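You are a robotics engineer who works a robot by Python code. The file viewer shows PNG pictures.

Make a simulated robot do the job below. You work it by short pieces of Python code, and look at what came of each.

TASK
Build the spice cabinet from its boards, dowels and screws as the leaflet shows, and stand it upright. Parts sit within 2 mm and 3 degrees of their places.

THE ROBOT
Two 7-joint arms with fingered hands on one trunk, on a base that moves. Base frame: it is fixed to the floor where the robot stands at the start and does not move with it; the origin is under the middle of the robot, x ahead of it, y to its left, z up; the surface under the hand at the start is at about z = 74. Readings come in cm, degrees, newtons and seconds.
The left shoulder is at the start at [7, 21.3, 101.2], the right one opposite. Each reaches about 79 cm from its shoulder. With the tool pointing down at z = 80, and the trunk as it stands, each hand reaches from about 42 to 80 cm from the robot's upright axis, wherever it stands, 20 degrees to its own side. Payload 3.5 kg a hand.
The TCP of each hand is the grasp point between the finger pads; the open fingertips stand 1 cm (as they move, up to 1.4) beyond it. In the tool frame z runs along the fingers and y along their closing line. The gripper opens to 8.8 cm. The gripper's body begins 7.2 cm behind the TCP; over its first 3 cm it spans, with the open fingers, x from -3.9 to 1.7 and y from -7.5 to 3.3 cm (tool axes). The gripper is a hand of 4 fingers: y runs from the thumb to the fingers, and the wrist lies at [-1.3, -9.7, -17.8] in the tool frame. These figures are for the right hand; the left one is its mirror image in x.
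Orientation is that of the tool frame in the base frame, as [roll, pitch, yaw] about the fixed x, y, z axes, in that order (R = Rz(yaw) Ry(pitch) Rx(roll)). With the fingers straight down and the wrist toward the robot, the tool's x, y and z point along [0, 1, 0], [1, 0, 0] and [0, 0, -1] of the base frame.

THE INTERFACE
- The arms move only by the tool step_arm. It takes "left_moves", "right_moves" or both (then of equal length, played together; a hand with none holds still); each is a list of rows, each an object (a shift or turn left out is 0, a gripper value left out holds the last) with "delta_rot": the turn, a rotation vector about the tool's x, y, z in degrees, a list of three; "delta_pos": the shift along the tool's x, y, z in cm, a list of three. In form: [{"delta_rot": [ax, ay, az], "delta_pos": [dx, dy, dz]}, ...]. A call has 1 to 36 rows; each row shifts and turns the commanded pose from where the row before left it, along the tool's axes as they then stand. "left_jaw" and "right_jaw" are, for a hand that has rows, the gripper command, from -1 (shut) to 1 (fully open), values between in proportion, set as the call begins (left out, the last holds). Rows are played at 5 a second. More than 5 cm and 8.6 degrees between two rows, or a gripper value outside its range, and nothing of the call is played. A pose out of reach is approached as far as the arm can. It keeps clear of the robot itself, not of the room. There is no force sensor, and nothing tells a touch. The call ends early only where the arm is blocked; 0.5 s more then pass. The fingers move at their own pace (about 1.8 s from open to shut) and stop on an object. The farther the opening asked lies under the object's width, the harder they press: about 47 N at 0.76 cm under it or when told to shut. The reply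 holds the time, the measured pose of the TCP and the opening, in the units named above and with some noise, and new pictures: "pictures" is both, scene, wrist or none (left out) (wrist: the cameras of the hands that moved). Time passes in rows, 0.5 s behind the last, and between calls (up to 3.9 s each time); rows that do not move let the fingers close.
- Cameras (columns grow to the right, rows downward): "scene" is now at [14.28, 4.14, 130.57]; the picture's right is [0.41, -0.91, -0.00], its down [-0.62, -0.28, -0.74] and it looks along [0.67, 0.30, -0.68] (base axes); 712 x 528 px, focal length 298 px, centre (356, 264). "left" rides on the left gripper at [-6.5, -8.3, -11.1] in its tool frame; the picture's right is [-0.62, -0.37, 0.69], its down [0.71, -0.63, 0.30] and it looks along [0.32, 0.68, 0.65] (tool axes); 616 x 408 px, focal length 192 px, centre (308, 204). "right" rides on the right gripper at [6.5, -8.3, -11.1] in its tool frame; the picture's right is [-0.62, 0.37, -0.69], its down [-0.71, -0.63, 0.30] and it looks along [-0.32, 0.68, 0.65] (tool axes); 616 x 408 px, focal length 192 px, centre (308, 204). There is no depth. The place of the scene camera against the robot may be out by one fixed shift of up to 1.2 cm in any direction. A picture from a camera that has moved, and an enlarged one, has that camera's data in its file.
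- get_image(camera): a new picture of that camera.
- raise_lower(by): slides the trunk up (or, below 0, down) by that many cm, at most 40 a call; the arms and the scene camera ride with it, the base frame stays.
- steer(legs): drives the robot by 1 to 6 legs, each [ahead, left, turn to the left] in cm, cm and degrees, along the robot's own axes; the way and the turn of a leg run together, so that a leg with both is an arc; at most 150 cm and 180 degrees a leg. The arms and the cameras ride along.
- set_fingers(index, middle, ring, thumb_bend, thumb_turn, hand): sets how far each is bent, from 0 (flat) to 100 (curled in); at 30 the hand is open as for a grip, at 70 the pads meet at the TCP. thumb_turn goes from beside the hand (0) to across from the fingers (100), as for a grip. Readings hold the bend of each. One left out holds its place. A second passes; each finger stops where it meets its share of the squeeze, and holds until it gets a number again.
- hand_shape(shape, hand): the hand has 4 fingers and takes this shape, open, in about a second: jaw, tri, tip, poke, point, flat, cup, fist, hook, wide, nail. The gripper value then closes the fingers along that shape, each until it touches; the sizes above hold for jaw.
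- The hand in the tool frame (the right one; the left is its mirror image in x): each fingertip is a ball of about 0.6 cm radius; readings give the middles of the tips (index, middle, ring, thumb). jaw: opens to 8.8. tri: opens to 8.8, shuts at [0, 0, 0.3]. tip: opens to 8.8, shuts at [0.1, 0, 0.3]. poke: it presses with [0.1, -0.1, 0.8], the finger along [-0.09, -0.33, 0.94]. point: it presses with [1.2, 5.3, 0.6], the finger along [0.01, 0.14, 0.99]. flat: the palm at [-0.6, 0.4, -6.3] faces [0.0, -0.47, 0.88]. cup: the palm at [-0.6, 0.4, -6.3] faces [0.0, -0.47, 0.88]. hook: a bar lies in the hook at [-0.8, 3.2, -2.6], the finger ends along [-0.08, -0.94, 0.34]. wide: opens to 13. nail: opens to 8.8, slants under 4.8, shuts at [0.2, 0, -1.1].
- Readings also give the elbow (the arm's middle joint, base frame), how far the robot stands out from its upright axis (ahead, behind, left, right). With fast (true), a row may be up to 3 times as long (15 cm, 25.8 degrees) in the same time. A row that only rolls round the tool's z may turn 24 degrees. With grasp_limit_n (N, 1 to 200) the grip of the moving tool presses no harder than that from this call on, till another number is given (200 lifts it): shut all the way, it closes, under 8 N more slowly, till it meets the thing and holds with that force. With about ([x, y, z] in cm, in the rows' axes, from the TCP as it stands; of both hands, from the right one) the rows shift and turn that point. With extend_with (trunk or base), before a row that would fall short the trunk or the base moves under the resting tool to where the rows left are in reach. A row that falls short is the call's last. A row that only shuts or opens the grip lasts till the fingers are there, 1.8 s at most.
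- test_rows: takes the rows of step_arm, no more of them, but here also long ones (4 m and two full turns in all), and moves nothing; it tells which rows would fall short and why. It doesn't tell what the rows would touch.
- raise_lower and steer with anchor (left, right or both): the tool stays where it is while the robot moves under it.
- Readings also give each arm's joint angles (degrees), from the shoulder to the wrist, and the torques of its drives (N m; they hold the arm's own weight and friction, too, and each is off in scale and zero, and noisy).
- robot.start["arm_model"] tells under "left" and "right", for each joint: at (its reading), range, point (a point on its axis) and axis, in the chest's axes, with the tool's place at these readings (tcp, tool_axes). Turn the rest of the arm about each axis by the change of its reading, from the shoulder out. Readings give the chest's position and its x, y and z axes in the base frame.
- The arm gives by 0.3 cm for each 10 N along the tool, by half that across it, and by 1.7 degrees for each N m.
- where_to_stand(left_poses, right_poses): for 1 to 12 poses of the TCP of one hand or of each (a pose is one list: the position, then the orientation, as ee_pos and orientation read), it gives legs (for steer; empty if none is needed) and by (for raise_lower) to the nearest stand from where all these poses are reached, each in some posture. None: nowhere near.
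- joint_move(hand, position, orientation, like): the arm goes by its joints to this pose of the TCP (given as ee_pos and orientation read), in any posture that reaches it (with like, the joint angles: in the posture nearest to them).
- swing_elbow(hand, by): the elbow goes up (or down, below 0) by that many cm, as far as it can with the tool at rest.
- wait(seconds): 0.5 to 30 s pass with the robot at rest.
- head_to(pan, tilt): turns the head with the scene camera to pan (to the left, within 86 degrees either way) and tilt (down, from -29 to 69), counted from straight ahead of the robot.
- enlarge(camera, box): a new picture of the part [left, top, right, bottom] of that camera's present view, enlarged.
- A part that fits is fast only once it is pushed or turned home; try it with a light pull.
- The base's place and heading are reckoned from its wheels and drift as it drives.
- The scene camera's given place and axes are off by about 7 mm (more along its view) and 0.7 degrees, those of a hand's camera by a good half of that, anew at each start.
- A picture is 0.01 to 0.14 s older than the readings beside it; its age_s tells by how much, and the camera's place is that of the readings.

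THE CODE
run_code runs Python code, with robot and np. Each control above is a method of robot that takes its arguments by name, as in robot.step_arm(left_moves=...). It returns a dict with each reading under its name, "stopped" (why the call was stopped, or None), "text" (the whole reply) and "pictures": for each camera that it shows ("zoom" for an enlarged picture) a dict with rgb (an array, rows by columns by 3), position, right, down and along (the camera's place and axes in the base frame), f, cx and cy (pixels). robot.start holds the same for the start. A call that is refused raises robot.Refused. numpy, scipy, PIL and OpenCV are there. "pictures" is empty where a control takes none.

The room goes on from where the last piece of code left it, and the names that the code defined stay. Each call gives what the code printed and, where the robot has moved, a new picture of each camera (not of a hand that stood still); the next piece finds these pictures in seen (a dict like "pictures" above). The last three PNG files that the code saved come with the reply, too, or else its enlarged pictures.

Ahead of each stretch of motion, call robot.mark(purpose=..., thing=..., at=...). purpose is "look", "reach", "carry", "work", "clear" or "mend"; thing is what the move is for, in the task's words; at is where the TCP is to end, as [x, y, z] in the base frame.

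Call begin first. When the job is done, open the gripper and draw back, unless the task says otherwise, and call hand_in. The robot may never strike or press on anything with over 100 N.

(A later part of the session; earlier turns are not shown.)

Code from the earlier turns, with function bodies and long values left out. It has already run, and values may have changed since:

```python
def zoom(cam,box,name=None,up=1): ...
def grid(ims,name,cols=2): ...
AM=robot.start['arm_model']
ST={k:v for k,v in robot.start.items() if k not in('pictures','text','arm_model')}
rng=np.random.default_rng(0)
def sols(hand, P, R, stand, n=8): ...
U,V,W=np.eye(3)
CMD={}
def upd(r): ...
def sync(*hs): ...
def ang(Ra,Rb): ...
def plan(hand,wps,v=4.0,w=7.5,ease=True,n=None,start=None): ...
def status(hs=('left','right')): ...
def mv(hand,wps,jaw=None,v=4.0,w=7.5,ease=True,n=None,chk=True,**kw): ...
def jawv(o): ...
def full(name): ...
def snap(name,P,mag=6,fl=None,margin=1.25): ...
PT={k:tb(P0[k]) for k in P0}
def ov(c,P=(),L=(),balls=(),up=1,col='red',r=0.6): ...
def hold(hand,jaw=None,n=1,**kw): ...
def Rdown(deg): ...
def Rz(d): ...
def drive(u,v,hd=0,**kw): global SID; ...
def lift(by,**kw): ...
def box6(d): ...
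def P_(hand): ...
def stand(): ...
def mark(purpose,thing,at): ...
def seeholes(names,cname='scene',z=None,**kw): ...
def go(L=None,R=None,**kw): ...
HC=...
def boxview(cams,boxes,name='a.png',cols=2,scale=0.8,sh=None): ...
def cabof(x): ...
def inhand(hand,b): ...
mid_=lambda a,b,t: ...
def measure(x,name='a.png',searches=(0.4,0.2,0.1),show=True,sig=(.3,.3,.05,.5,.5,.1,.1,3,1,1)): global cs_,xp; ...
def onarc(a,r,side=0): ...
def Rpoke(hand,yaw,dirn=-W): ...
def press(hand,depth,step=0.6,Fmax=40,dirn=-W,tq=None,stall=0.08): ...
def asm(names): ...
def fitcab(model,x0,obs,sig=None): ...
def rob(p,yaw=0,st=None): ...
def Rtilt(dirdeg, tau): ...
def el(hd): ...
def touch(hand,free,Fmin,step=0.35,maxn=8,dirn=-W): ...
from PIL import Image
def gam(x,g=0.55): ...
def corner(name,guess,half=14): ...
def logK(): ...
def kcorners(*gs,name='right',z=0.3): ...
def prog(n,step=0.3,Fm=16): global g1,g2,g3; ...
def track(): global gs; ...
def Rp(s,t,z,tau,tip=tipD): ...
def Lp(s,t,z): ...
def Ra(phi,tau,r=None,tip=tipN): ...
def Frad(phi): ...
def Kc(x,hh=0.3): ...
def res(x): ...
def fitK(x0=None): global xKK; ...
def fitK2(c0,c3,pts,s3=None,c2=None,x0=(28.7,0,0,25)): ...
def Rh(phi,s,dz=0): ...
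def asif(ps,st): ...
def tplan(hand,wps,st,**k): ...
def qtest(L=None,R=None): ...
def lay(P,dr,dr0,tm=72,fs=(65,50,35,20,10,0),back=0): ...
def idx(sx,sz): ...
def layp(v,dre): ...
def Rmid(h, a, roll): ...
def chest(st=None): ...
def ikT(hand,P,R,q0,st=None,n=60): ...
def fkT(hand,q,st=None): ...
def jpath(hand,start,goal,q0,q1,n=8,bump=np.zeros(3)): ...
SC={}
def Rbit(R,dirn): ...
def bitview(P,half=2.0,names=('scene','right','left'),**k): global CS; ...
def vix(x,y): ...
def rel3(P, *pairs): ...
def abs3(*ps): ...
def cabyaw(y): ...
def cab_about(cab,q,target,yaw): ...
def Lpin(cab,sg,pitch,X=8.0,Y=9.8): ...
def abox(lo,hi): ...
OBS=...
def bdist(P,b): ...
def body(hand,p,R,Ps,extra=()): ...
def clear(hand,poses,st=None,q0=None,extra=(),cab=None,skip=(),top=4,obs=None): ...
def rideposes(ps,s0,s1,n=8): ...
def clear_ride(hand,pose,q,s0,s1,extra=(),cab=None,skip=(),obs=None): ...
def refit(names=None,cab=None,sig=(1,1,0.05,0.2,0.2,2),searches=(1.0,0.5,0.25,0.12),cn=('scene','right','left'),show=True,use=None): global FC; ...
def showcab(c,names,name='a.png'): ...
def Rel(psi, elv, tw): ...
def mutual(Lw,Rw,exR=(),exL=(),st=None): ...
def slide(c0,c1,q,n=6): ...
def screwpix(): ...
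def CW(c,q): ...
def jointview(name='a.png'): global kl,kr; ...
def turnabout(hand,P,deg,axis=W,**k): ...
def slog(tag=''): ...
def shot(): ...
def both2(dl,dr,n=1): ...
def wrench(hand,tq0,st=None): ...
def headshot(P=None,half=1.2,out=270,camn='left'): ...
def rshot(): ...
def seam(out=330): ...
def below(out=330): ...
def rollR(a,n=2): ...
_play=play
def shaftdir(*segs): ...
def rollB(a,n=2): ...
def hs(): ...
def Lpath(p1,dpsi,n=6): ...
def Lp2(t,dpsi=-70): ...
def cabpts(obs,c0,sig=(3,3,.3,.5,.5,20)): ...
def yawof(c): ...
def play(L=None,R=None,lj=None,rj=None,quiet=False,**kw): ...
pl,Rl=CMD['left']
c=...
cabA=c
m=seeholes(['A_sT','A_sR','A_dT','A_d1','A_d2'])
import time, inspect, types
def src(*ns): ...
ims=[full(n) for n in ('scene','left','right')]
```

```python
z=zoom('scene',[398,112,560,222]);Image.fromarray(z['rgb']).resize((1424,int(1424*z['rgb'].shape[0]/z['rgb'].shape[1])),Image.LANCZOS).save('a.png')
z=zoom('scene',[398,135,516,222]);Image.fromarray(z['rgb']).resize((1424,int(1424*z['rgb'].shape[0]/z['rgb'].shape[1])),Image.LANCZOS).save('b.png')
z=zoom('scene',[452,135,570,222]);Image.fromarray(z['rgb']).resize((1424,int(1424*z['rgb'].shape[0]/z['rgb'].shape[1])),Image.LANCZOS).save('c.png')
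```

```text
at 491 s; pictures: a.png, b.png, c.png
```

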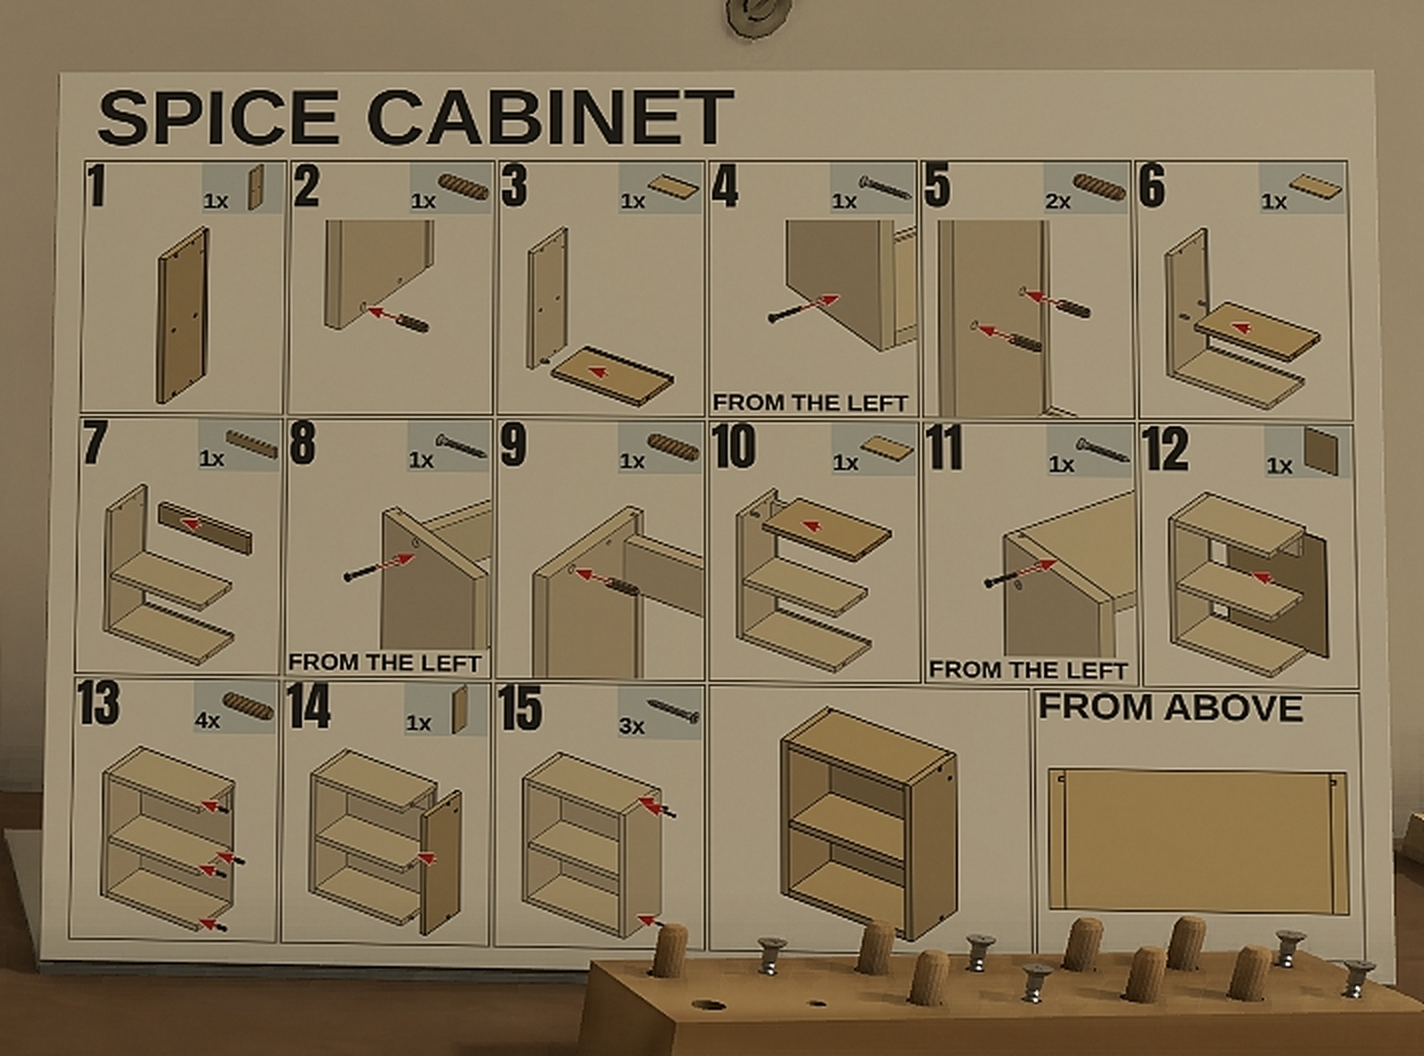

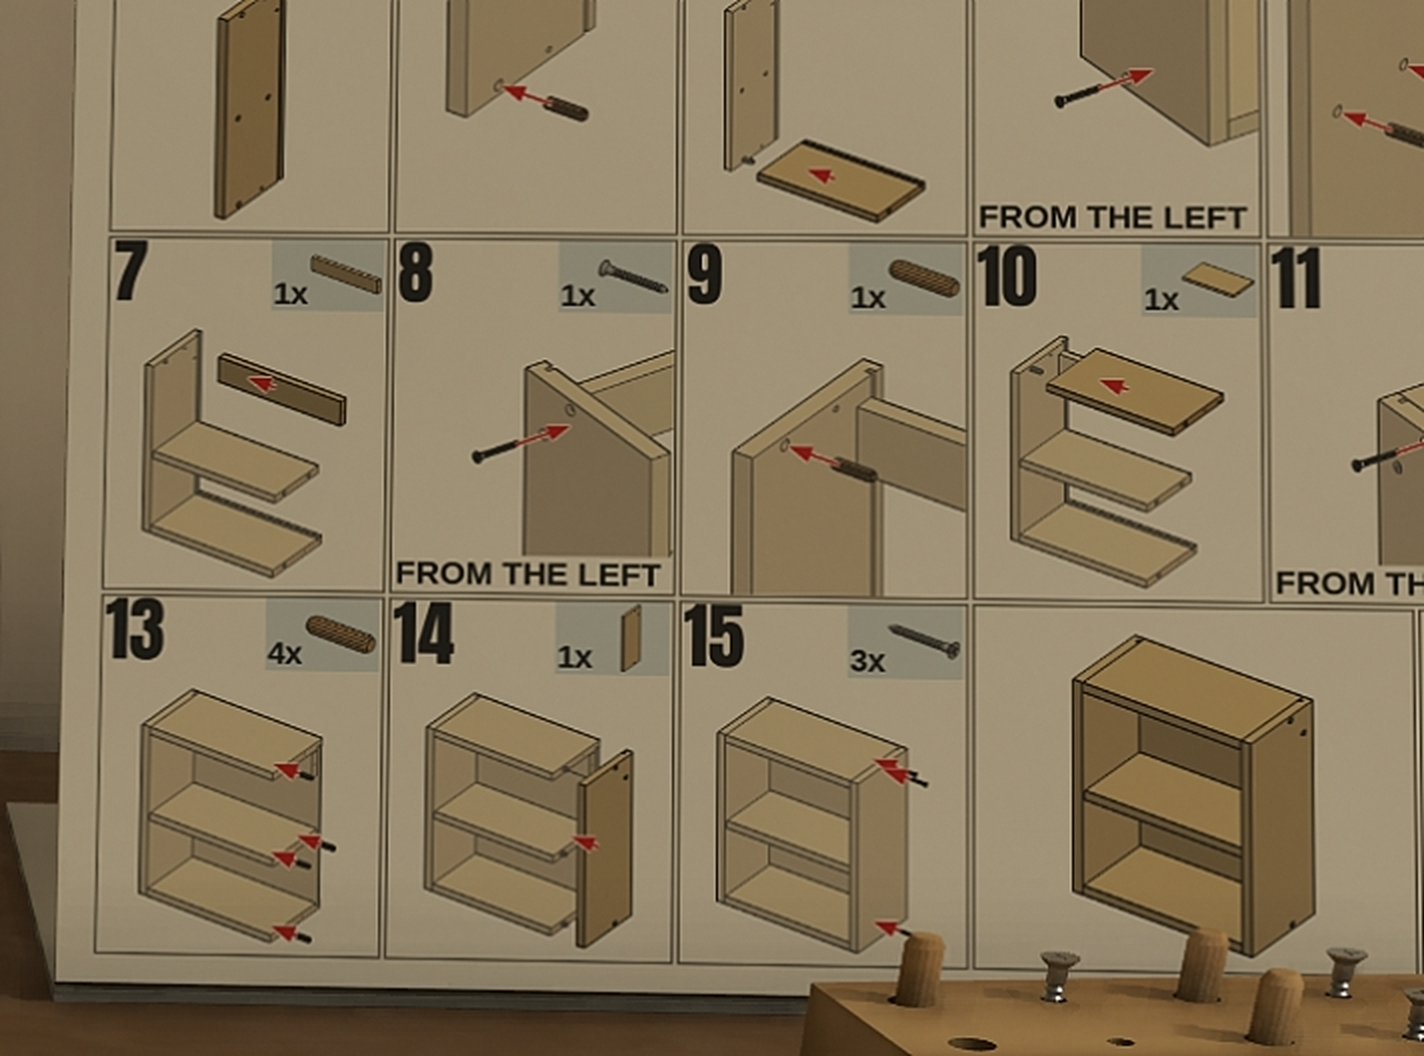

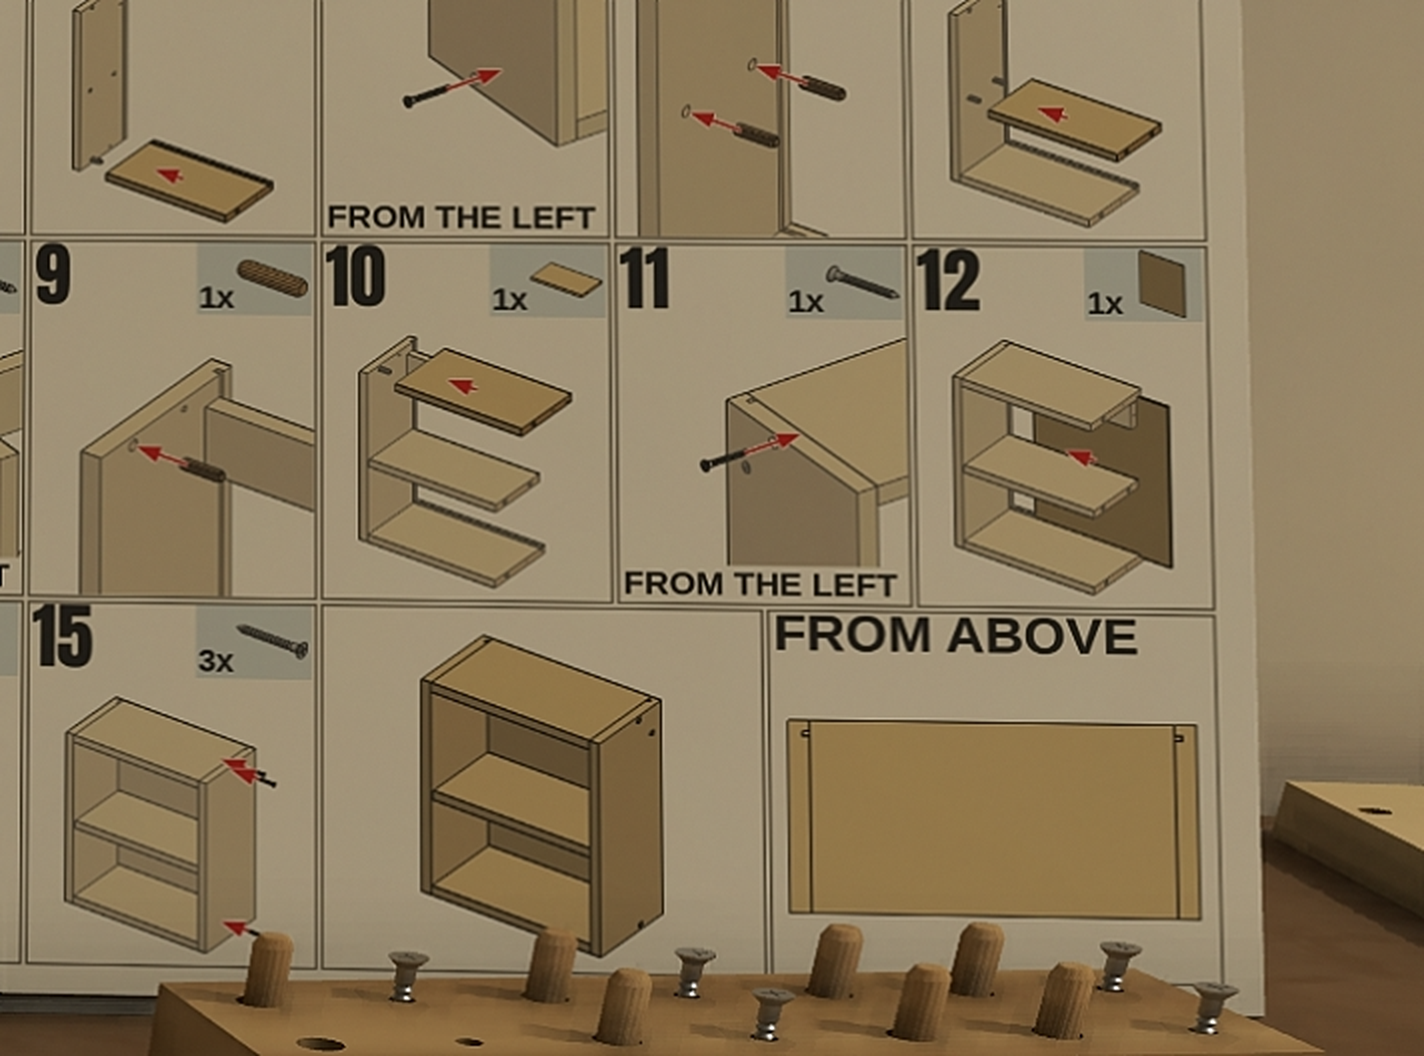

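```python
Kc_=np.array([[56.8,48.2],[79.7,60.8],[64.7,88.9],[42.2,77.1]])
OBS['panel']=(np.array([56.8,48.2,74.0]),Rz(28.8),np.array([26.1,32.5,0.45]))
BT=np.array([-1.8,-1.0,16.6]);BA=np.array([-0.03,-0.07,1]);BA/=np.linalg.norm(BA)
DRVX=[([-1.2,-0.2,4],3.2,'drv'),([-1.6,-0.6,10],0.6,'shaft'),([-1.75,-0.9,15],0.5,'shaft'),([-1.9,-1.2,20],0.4,'screw')]
pL,RL=CMD['left'];pR,RR=CMD['right']
Lw=[pL+Rz(148)@U*5+W*0.6,pL+Rz(150)@U*9+W*5]
Lp_=plan('left',Lw,v=2.5);Rp_=plan('right',[(np.array([42,24,52.]),RR)],n=len(Lp_))
print(len(Lp_),qtest(Lp_,Rp_))
qL=clear('left',Lp_,top=5);qR=clear('right',Rp_,extra=DRVX)
s0=stand();s1=(s0[0],s0[1],s0[2],115)
clear_ride('left',Lp_[-1],qL,s0,s1);clear_ride('right',Rp_[-1],qR,s0,s1,extra=DRVX)
# parking poses
st=(0,0,0,115)
for P,yw in (((25,-38,103),0),((25,-38,103),-20),((28,-35,105),10),((30,-32,105),20),((22,-42,103),-10)):
    print(P,yw,[(a,b.astype(int).tolist(),c.tolist()) for a,b,c in sols('right',P,Rdown(yw),st)][:3])
for P,yw in (((50,15,105),-25),((66,19,80),-29),((38,28,78),0),((31,31,78),10)):
    print('L',P,yw,[(a,b.astype(int).tolist(),c.tolist()) for a,b,c in sols('left',P,Rdown(yw),st)][:3])
```

```text
6 (True, 'every row is in reach ')
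left ikerr 0.0 [(-2.1, 'bot', 'hand', 0), (2.6, 'panel', 'cam', 0), (3.0, 'table', 'cam', 0), (5.5, 'A', 'hand', 0), (10.7, 'bench', 'elbow', 3)] q [124, 26, 68, 43, -43, -76, -107]
right ikerr 0.0 [(5.0, 'table', 'screw', 0), (10.1, 'A', 'screw', 0), (13.4, 'bot', 'screw', 0), (16.5, 'panel', 'screw', 0)] q [19, 35, 102, 106, -60, -40, 43]
left ride [(3.7, 'bot', 'tcp', 0), (7.5, 'panel', 'cam', 0), (7.9, 'table', 'cam', 0), (11.2, 'bench', 'elbow', 0)]
right ride [(4.2, 'A', 'cam', 9), (8.0, 'table', 'hand', 6), (19.6, 'bot', 'hand', 8), (24.5, 'panel', 'hand', 7)]
(25, -38, 103) 0 []
(25, -38, 103) -20 []
(28, -35, 105) 10 []
(30, -32, 105) 20 []
(22, -42, 103) -10 []
L (50, 15, 105) -25 [(23, [126, 46, 72, 113, 61, -1, -45], [25.0, 41.0, 128.0]), (19, [151, 31, 33, 116, 29, -8, -34], [21.0, 35.0, 137.0]), (10, [160, 0, -2, 116, -16, -9, -19], [19.0, 22.0, 142.0])]
L (66, 19, 80) -29 [(44, [95, 21, 36, 58, 9, -13, -59], [35.0, 30.0, 115.0]), (25, [98, 2, -14, 54, -30, -7, -14], [36.0, 23.0, 116.0]), (15, [92, -8, -43, 48, -46, 6, 10], [36.0, 19.0, 114.0])]
L (38, 28, 78) 0 [(14, [113, 14, -20, 130, -35, 49, -36], [34.0, 29.0, 124.0]), (14, [71, 78, 71, 130, 24, 47, -68], [15.0, 50.0, 111.0]), (14, [35, 78, 111, 130, 30, 48, -71], [13.0, 50.0, 109.0])]
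L (31, 31, 78) 10 [(5, [111, 41, -20, 139, -49, 56, -69], [28.0, 41.0, 120.0]), (5, [62, 91, 65, 139, 2, 55, -81], [8.0, 51.0, 113.0]), (5, [27, 91, 101, 139, 1, 55, -81], [8.0, 51.0, 113.0])]
at 491 s; pictures: scene
```

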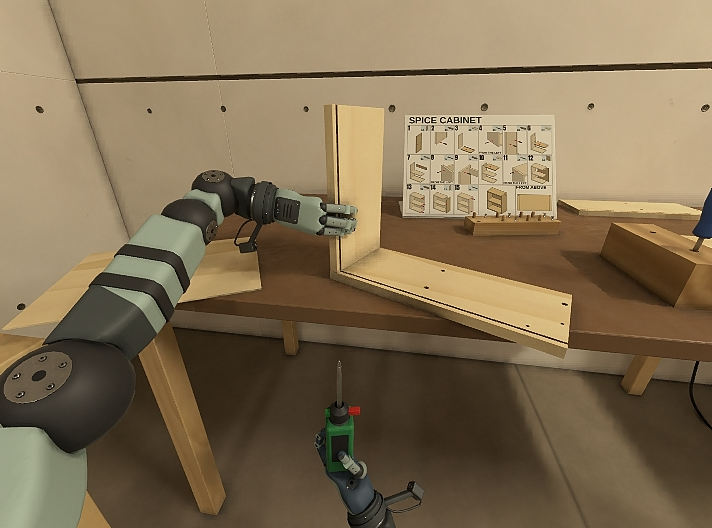

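```python
s0=stand();Q0=Rz(s0[2]);O0=np.array([s0[0],s0[1],0])
for P,dy in (((22,-42,55),-50),((20,-45,55),-65),((25,-38,58),-45),((24,-40,55),-35),((18,-42,58),-55)):
    tgt=(O0+Q0@np.array(P,float),Rz(dy)@RR)
    Rp_=plan('right',[(np.array([43,18,53.]),Rz(dy*0.3)@RR),tgt])
    print(P,dy,len(Rp_),qtest(None,Rp_));q=clear('right',Rp_,extra=DRVX);print('   el',(Q0.T@(fkT('right',q)[2][3]-O0)).round(), 'wr',(Q0.T@(fkT('right',q)[2][5]-O0)).round())
```

```text
(22, -42, 55) -50 15 (False, 'right hand would fall short: row 12, 13, 14, 15 (row 12: joint 3, 5 at its end (1 is at the shoulder); short by 2.6 cm and 3.0 degrees; another posture of the arm r')
right ikerr 12.4 [(4.9, 'table', 'screw', 0), (7.9, 'A', 'screw', 7), (13.4, 'bot', 'screw', 0), (16.9, 'panel', 'screw', 0)] q [-55, 51, 146, 121, -83, -47, 63]
   el [ -8. -43.  52.] wr [  6. -32.  35.]
(20, -45, 55) -65 16 (False, 'right hand would fall short: row 12, 13, 14, 15, 16 (row 12: joint 3, 5 at its end (1 is at the shoulder); short by 2.3 cm and 3.0 degrees; another posture of the a')
right ikerr 14.9 [(4.9, 'table', 'screw', 0), (7.8, 'A', 'screw', 7), (13.4, 'bot', 'screw', 0), (16.9, 'panel', 'screw', 0)] q [-58, 44, 146, 123, -83, -44, 56]
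   el [-10. -41.  51.] wr [  4. -30.  35.]
(25, -38, 58) -45 14 (False, 'right hand would fall short: row 12, 13, 14 (row 12: joint 3, 5 at its end (1 is at the shoulder); short by 1.8 cm and 2.0 degrees; another posture of the arm reach')
right ikerr 7.8 [(4.9, 'table', 'screw', 0), (7.7, 'A', 'screw', 7), (13.5, 'bot', 'screw', 0), (16.9, 'panel', 'screw', 0)] q [-49, 61, 146, 130, -83, -44, 51]
   el [ -3. -46.  53.] wr [ 11. -33.  39.]
(24, -40, 55) -35 14 (False, 'right hand would fall short: row 12, 13, 14 (row 12: joint 3, 5 at its end (1 is at the shoulder); short by 4.0 cm and 3.0 degrees; another posture of the arm reach')
right ikerr 10.8 [(4.9, 'table', 'screw', 0), (7.9, 'A', 'screw', 6), (13.5, 'bot', 'screw', 0), (17.0, 'panel', 'screw', 0)] q [-51, 57, 146, 118, -83, -50, 72]
   el [ -5. -45.  52.] wr [  8. -35.  34.]
(18, -42, 58) -55 15 (False, 'right hand would fall short: row 11, 12, 13, 14, 15 (row 11: joint 3, 5 at its end (1 is at the shoulder); short by 0.3 cm and 0.0 degrees; another posture of the a')
right ikerr 12.8 [(4.9, 'table', 'screw', 0), (8.2, 'A', 'screw', 6), (13.5, 'bot', 'screw', 0), (17.0, 'panel', 'screw', 0)] q [-65, 49, 146, 132, -83, -52, 58]
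   el [-10. -43.  54.] wr [  3. -30.  38.]
at 491 s; pictures: scene
```

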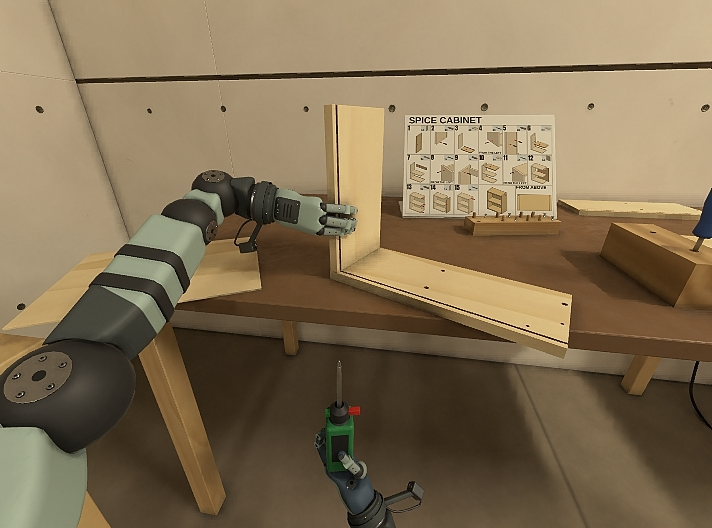

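```python
print(ST['trunk travel left (down, up)'])
for q in ([31,14,104,80,-58,-36,49],[10,15,115,100,-45,-30,49],[5,20,120,105,-40,-25,49],[0,20,125,110,-35,-25,45],[15,25,125,100,-50,-30,50]):
    p,R,Ps=fkT('right',np.array(q,float),(0,0,0,115));print(q,p.round(),'z',R[:,2].round(2),'y',R[:,1].round(2),'el',Ps[3].round(),'wr',Ps[5].round())
f0=np.array([92.9,11.0,77.0]);n2=np.array([91.25,4.55,77.0]);d1=CW(cabA,HC['A_d1']);d2=CW(cabA,HC['A_d2']);print(d1,d2)
for st in ((20,-8,10,110),(20,-12,15,110),(22,-15,15,112),(18,-10,10,105),(20,-20,20,110),(24,-20,20,112)):
    out=[]
    for P,yw in ((f0,-29),(n2,-29),(d1+W*1.5,15),(d2+W*1.5,25)):
        s=sols('left',P,Rdown(yw),st,n=5);out.append(s[0][0] if s else None)
    print(st,out)
```

```text
[-21.4, 62.6]
[31, 14, 104, 80, -58, -36, 49] [ 48.   1. 103.] z [0.06 0.03 1.  ] y [ 0.7   0.71 -0.06] el [ 23. -26.  90.] wr [40. -5. 86.]
[10, 15, 115, 100, -45, -30, 49] [ 44.   0. 100.] z [ 0.41 -0.17  0.89] y [ 0.56  0.82 -0.1 ] el [ 13. -26.  86.] wr [30. -4. 85.]
[5, 20, 120, 105, -40, -25, 49] [44. -3. 98.] z [ 0.51 -0.13  0.85] y [ 0.55  0.81 -0.2 ] el [ 11. -29.  87.] wr [29. -7. 85.]
[0, 20, 125, 110, -35, -25, 45] [43. -4. 99.] z [ 0.51 -0.15  0.85] y [ 0.56  0.8  -0.2 ] el [  9. -29.  86.] wr [28. -8. 86.]
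[15, 25, 125, 100, -50, -30, 50] [ 49. -12. 104.] z [ 0.22 -0.17  0.96] y [ 0.77  0.63 -0.07] el [ 16. -32.  89.] wr [ 37. -14.  88.]
[64.6 20.  75.7] [58.18 22.99 75.69]
(20, -8, 10, 110) [None, None, 27, 15]
(20, -12, 15, 110) [None, None, 35, 23]
(22, -15, 15, 112) [None, None, 35, 22]
(18, -10, 10, 105) [None, None, 29, 17]
(20, -20, 20, 110) [None, None, 28, 32]
(24, -20, 20, 112) [None, None, 39, 28]
at 491 s; pictures: none, as the robot has not moved
```

```python
f2=np.array([94.2,5.25,77.0])
for st in ((27,-10,0,108),(27,-16,0,108),(27,-16,10,108),(27,-20,10,108),(27,-20,20,106),(27,-14,15,108),(26,-16,5,104)):
    out=[]
    for P,yw in ((f0+W*3,-25),(n2+W*3,-25),(f2+W*3,-25),(d1+W*1.5,15),(d2+W*1.5,25),(d2+W*8,25)):
        s=sols('left',P,Rdown(yw),st,n=5);out.append(s[0][0] if s else None)
    print(st,out)
for q in ([20,40,130,95,-50,-30,50],[25,45,135,100,-60,-35,55],[10,45,135,110,-50,-30,50],[30,35,135,95,-60,-30,50],[40,40,135,95,-60,-30,50]):
    p,R,Ps=fkT('right',np.array(q,float),(0,0,0,115));print(q,p.round(),'z',R[:,2].round(2),'y',R[:,1].round(2),'el',Ps[3].round(),'wr',Ps[5].round())
```

```text
(27, -10, 0, 108) [25, 45, 36, 6, None, None]
(27, -16, 0, 108) [51, 37, 36, 10, 3, None]
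(27, -16, 10, 108) [32, 40, 29, 17, 8, 2]
(27, -20, 10, 108) [28, 20, 30, 20, 13, 8]
(27, -20, 20, 106) [None, 19, None, 27, 18, 14]
(27, -14, 15, 108) [19, 27, 14, 19, 8, 3]
(26, -16, 5, 104) [45, 43, 40, 13, 3, None]
[20, 40, 130, 95, -50, -30, 50] [ 53. -21. 106.] z [0.12 0.08 0.99] y [ 0.89  0.44 -0.15] el [ 17. -39.  93.] wr [ 41. -26.  90.]
[25, 45, 135, 100, -60, -35, 55] [ 48. -27. 117.] z [-0.21  0.01  0.98] y [0.9  0.4  0.19] el [ 18. -41.  96.] wr [ 43. -30.  97.]
[10, 45, 135, 110, -50, -30, 50] [ 47. -22. 108.] z [ 0.11 -0.    0.99] y [ 0.85  0.52 -0.09] el [ 13. -41.  93.] wr [ 36. -26.  92.]
[30, 35, 135, 95, -60, -30, 50] [ 51. -26. 118.] z [-0.2  -0.1   0.98] y [0.93 0.29 0.22] el [ 22. -37.  94.] wr [ 46. -26.  98.]
[40, 40, 135, 95, -60, -30, 50] [ 50. -27. 126.] z [-0.37 -0.01  0.93] y [0.9  0.26 0.36] el [ 24. -39.  98.] wr [ 48. -28. 106.]
at 491 s; pictures: none, as the robot has not moved
```

```python
st=(0,0,0,108)
for P,yw in (((38,-45,100),-30),((30,-52,100),-50),((40,-42,98),-25),((25,-58,100),-60),((45,-38,100),-20),((35,-52,98),-40)):
    print(P,yw,[(a,b.astype(int).tolist(),c.tolist()) for a,b,c in sols('right',P,Rdown(yw),st,n=10)][:3])
def relpose(P,R,st): return (np.array([st[0],st[1],0])+Rz(st[2])@np.array(P,float),Rz(st[2])@R)
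s1=(s0[0],s0[1],s0[2],108)
Rp_=plan('right',[(np.array([41,22,52.]),RR)],n=6);q0=clear('right',Rp_,extra=DRVX)
clear_ride('right',Rp_[-1],q0,s0,s1,extra=DRVX)
print(qtest(None,Rp_))
```

```text
(38, -45, 100) -30 [(11, [145, -12, -74, 126, -53, -4, -1], [24.0, -18.0, 132.0])]
(30, -52, 100) -50 [(16, [142, -5, -88, 128, -51, -3, 4], [25.0, -22.0, 131.0])]
(40, -42, 98) -25 [(11, [147, -12, -65, 127, -48, -1, -2], [24.0, -18.0, 132.0])]
(25, -58, 100) -60 [(22, [141, 5, -95, 122, -52, -4, 6], [25.0, -27.0, 131.0]), (7, [39, 140, 139, 121, 60, -2, -22], [-5.0, -42.0, 126.0])]
(45, -38, 100) -20 [(5, [145, -18, -61, 120, -50, -4, 7], [24.0, -14.0, 131.0]), (4, [157, 67, 45, 117, 80, 4, -27], [14.0, -48.0, 120.0]), (1, [-28, 112, -128, 117, 83, 5, -28], [14.0, -48.0, 119.0])]
(35, -52, 98) -40 [(22, [141, -1, -79, 121, -51, -1, 1], [26.0, -24.0, 131.0])]
right ikerr 0.0 [(5.2, 'table', 'screw', 0), (10.1, 'A', 'screw', 0), (13.6, 'bot', 'screw', 0), (16.7, 'panel', 'screw', 0)] q [17, 39, 102, 109, -61, -41, 43]
right ride [(4.3, 'A', 'cam', 10), (9.0, 'table', 'hand', 7), (21.6, 'bot', 'hand', 13), (26.7, 'panel', 'hand', 8)]
(True, 'every row is in reach ')
at 491 s; pictures: scene
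```

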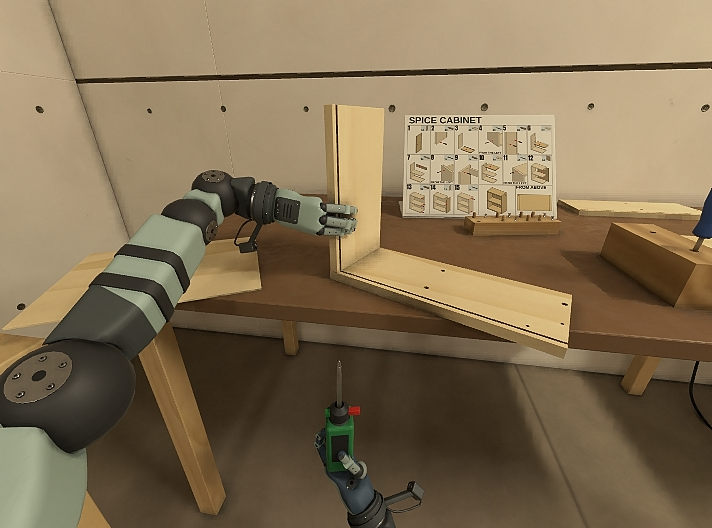

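```python
from scipy.optimize import minimize
rg=np.array(AM['right']['range']);qn=np.array(ST['right_joint angles'])
def cost(q,mode):
    p,R,Ps=fkT('right',q,(0,0,0,108));P,r,n=body('right',p,R,Ps,DRVX)
    c=((q-qn)**2).sum()/3000
    mg=np.minimum(q-rg[:,0],rg[:,1]-q);c+=(np.maximum(22-mg,0)**2).sum()/20
    if mode==0: viol=np.minimum(np.maximum(97-(P[:,2]-r),0),np.maximum(P[:,0]+r-23,0))
    else: viol=np.maximum(P[:,0]+r-26,0)
    c+=(viol**2).sum()/3
    c+=(np.maximum(P[:10,1]+r[:10]+33,0)**2).sum()/10+(np.maximum(-P[:,1]+r-72,0)**2).sum()/10
    c+=10*max(0.3-R[2,2],0)**2*10
    return c
for mode in (0,1):
    rs=[]
    for i in range(4):
        s=minimize(cost,qn+(rng.normal(size=7)*25 if i else 0),args=(mode,),method='Powell',options=dict(maxiter=6,xtol=0.05));rs.append((s.fun,s.x))
    for f,q in sorted(rs,key=lambda a:a[0])[:2]:
        p,R,Ps=fkT('right',q,(0,0,0,108));print(mode,round(f,1),q.round().astype(int).tolist(),p.round(),'z',R[:,2].round(2),'y',R[:,1].round(2),'el',Ps[3].round(),'wr',Ps[5].round())
```

```text
0 2.3 [47, 94, 104, 78, -58, -36, 55] [ 47. -50. 110.] z [0.34 0.78 0.52] y [ 0.94 -0.28 -0.19] el [  8. -51. 108.] wr [ 32. -61. 102.]
0 2.4 [40, 98, 106, 79, -57, -36, 49] [ 46. -51. 109.] z [0.39 0.82 0.41] y [ 0.92 -0.35 -0.17] el [  7. -51. 110.] wr [ 30. -62. 102.]
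1 3.7 [78, 105, 125, 69, -63, -31, 49] [ 21. -57. 144.] z [0.04 0.82 0.58] y [ 0.44 -0.53  0.73] el [  2. -51. 111.] wr [ 17. -66. 126.]
1 10.4 [-45, 52, 123, 63, -66, -36, 63] [ 10. -39.  59.] z [0.91 0.4  0.09] y [ 0.09  0.04 -1.  ] el [ -6. -43.  93.] wr [ -8. -46.  67.]
at 491 s; pictures: none, as the robot has not moved
```

```python
def cost2(q):
    p,R,Ps=fkT('right',q,(0,0,0,108));P,r,n=body('right',p,R,Ps,DRVX)
    c=((q-qn)**2).sum()/6000
    mg=np.minimum(q-rg[:,0],rg[:,1]-q);c+=(np.maximum(25-mg,0)**2).sum()/20
    c+=(np.maximum(P[:,0]+r-24,0)**2).sum()/3
    c+=(np.maximum(P[:10,1]+r[:10]+30,0)**2).sum()/10+(np.maximum(-P[:,1]+r-55,0)**2).sum()/10
    c+=100*max(-0.1-R[2,2],0)**2
    return c
rs=[]
for i in range(6):
    s=minimize(cost2,np.array([-20,30,100,55,-55,-30,55.])+(rng.normal(size=7)*20 if i else 0),method='Powell',options=dict(maxiter=8,xtol=0.05));rs.append((s.fun,s.x))
for f,q in sorted(rs,key=lambda a:a[0])[:4]:
    p,R,Ps=fkT('right',q,(0,0,0,108));print(round(f,1),q.round().astype(int).tolist(),p.round(),'z',R[:,2].round(2),'y',R[:,1].round(2),'el',Ps[3].round(),'wr',Ps[5].round())
print(ST['right_fingertips'],ST['right_bend'],ST['stands out'])
```

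```text
1.5 [-30, 51, 104, 44, -60, -36, 71] [  8. -42.  52.] z [ 0.83  0.54 -0.15] y [-0.16 -0.03 -0.99] el [ -3. -43.  90.] wr [ -6. -50.  64.]
2.1 [-25, 59, 93, 54, -60, -31, 72] [  9. -41.  54.] z [ 0.8   0.57 -0.17] y [-0.22  0.01 -0.98] el [ -0. -45.  92.] wr [ -4. -51.  66.]
2.4 [31, 42, 10, 36, -52, -65, 4] [  3. -38.  55.] z [-0.88  0.46  0.1 ] y [ 0.08  0.35 -0.93] el [ 16. -41.  87.] wr [ 17. -50.  62.]
2.4 [-25, 60, 92, 54, -60, -39, 87] [  8. -40.  54.] z [ 0.83  0.53 -0.17] y [-0.35  0.25 -0.9 ] el [ -0. -45.  92.] wr [ -4. -51.  66.]
[[0.77, 1.16, 0.23], [-0.52, 2.34, 0.32], [-2.35, 2.56, 0.0], [-2.89, -1.94, -0.6]] [66.0, 54.0, 52.0, 60.0, 100.0] [66.0, 26.5, 30.5, 32.7]
at 491 s; pictures: none, as the robot has not moved
```

```python
Lw=[pL+Rz(148)@U*5+W*0.6,pL+Rz(150)@U*9.5+W*5]
mark('clear','bottom board',Lw[-1])
hold('left',jawv(5.0),n=1,quiet=True)
Lp_=plan('left',Lw,v=2.5);Rp_=plan('right',[(np.array([41,22,52.]),RR)],n=len(Lp_))
go(Lp_,Rp_)
lift(40);status()
```

```text
left at [56.56 41.91 87.78] dev [-0.31  0.16 -0.13] rot [ 0.3 -0.  -0.5] open 5.08 q [127, 33, 78, 55, -1, -74, -141]
right at [40.94 22.12 52.  ] dev [-0.06  0.12 -0.  ] rot [ 0.  -0.2  0.2] open 2.38 q [22, 39, 96, 108, -66, -40, 44]
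stand [  2.16  24.82   9.91 105.02] None
left at [ 56.66  42.01 127.66] dev [-0.21  0.26 -0.28] rot [ 0.3 -0.  -0.5] open 5.08 q [127, 33, 75, 55, -11, -74, -134]
right at [41.   22.05 92.01] dev [-0.    0.05 -0.02] rot [ 0.  -0.2  0.2] open 2.38 q [22, 39, 96, 108, -67, -40, 45]
at 501 s; pictures: scene, right, left
```

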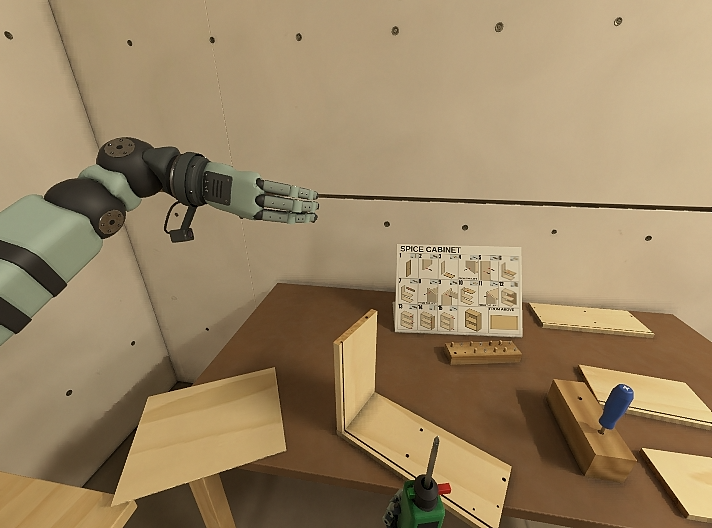

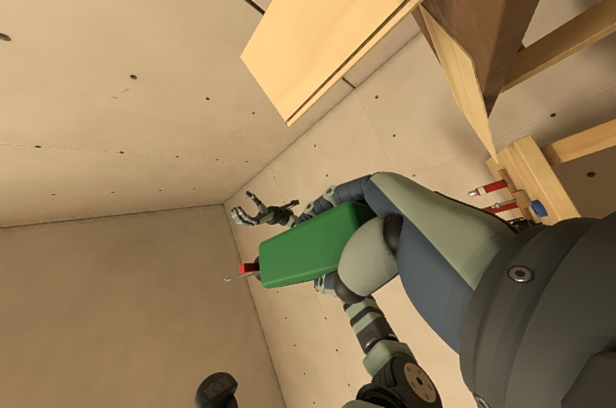

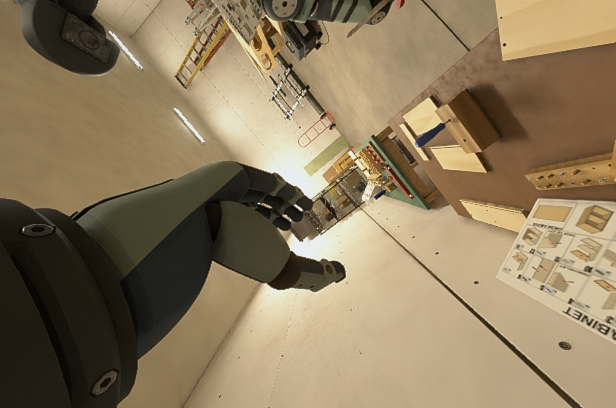

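```python
q0=np.array(ST['right_joint angles']);qH=np.array([-28,48,102,46,-58,-36,70.])
pH,RH,_=fkT('right',qH);print(pH,RH.round(2))
qm=np.array([-15,50,105,95,-62,-38,58.]);pm,Rm,_=fkT('right',qm);print(pm,Rm[:,2])
w1=jpath('right',CMD['right'],(pm,Rm),q0,qm,n=4)+jpath('right',(pm,Rm),(pH,RH),qm,qH,n=4)
Rp_=plan('right',w1,v=4.5,w=8);print(len(Rp_),qtest(None,Rp_))
clear('right',Rp_,extra=DRVX)
print(np.array([p+R@BT for p,R in Rp_]).round())
s2=(27,-18,10,105)
clear_ride('right',Rp_[-1],qH,stand(),s2,extra=DRVX)
clear_ride('left',CMD['left'],np.array(ST['left_joint angles']),stand(),s2)
```

```text
[ 16.62 -10.38  47.61] [[ 0.66 -0.17  0.73]
 [-0.74  0.04  0.67]
 [-0.14 -0.98 -0.1 ]]
[32.25 11.62 68.25] [0.66 0.37 0.66]
16 (True, 'every row is in reach ')
right ikerr 0.0 [(5.5, 'A', 'cam', 0), (10.5, 'table', 'screw', 7), (21.7, 'bot', 'screw', 3), (27.0, 'block', 'cam', 1)] q [-27, 47, 99, 44, -61, -35, 73]
[[ 41.  23. 106.]
 [ 42.  23. 102.]
 [ 43.  22.  98.]
 [ 43.  22.  93.]
 [ 43.  21.  89.]
 [ 43.  19.  85.]
 [ 42.  18.  80.]
 [ 41.  18.  75.]
 [ 39.  17.  71.]
 [ 38.  15.  66.]
 [ 36.  14.  62.]
 [ 35.  11.  57.]
 [ 32.   9.  54.]
 [ 30.   6.  50.]
 [ 29.   3.  48.]
 [ 28.   2.  47.]]
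right ride [(17.4, 'table', 'fore', 13), (30.6, 'block', 'screw', 9), (31.3, 'A', 'screw', 1), (35.0, 'blue', 'upper', 10)]
left ride [(20.4, 'bot', 'elbow', 11), (28.3, 'leaf', 'cam', 13), (31.5, 'A', 'upper', 13), (33.8, 'blue', 'upper', 13)]
at 501 s; pictures: scene
```

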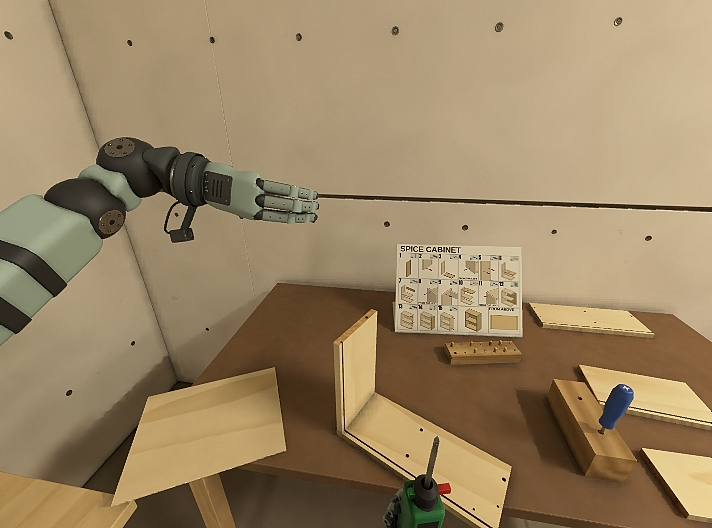

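```python
mark('clear','electric screwdriver',pH)
go(None,Rp_)
mark('reach','dowel',[92.9,11,82])
drive(27,-18,10)
r=upd(robot.head_to(pan=18,tilt=42));status()
```

```text
right at [ 16.71 -10.21  47.26] dev [ 0.1   0.17 -0.35] rot [ 0.3 -0.1  0. ] open 2.37 q [-24, 46, 94, 40, -64, -33, 76]
stand [ 26.58 -17.92   9.91 105.08] None
left at [ 81.12  -0.8  127.69] dev [-0.17  0.18 -0.25] rot [ 0.3 -0.  -0.5] open 5.08 q [127, 33, 75, 54, -11, -74, -134]
right at [ 41.28 -52.7   47.34] dev [ 0.25  0.42 -0.27] rot [ 0.3 -0.1  0. ] open 2.37 q [-24, 46, 94, 40, -64, -33, 77]
at 509 s; pictures: scene, right, left
```

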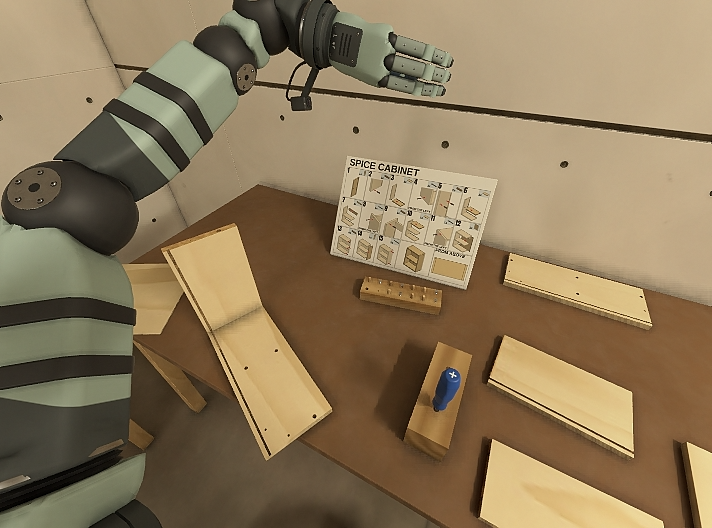

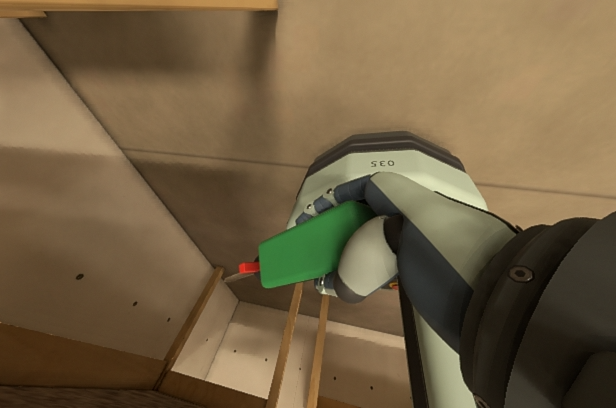

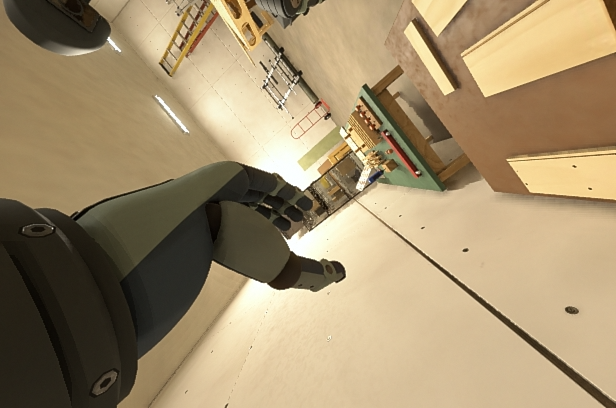

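```python
c=snap('scene',np.array([[90,12,77],[98,-9,79]]));Image.fromarray(c['rgb']).resize((1424,1056),Image.LANCZOS).save('b.png');cR=c
PT={k:CW(cabA,v) for k,v in HC.items()}
m=seeholes(['A_d1','A_d2','A_dT','A_sT','A_sR'])
for k in m: print(k,m[k],m[k]-PT[k])
cab1=refit(cab=cabA,cn=('scene',),sig=(1,1,0.03,0.1,0.1,2));print(cab1[0])
print(SC)
```

```text
A_d1 [64.15 20.41 75.7 ] [-0.45  0.41  0.  ]
A_d2 [57.7  23.43 75.69] [-0.48  0.44  0.  ]
A_dT [56.28  4.71 75.7 ] [-0.5   0.35  0.  ]
A_sT [51.29  7.04 75.7 ] [-0.49  0.36  0.  ]
A_sR [50.06 11.43 75.69] [-0.49  0.43  0.  ]
fit [73.48 33.39 75.75 -0.01  0.18 -0.01] n 331 inl 299 edges 13 sd [0.02 0.02 0.02 0.08 0.05 0.04] shift 
yaw -24.99
[73.48 33.39 75.75]
{'n1': array([90.69,  7.43, 78.49]), 'f1': array([93.57,  8.09, 78.53]), 'n3': array([91.85,  1.58, 78.71]), 'f3': array([94.81,  2.27, 78.64]), 'n6': array([93.35, -7.07, 79.27]), 'f6': array([96.5 , -6.42, 78.96])}
at 509 s; pictures: b.png, a.png
```

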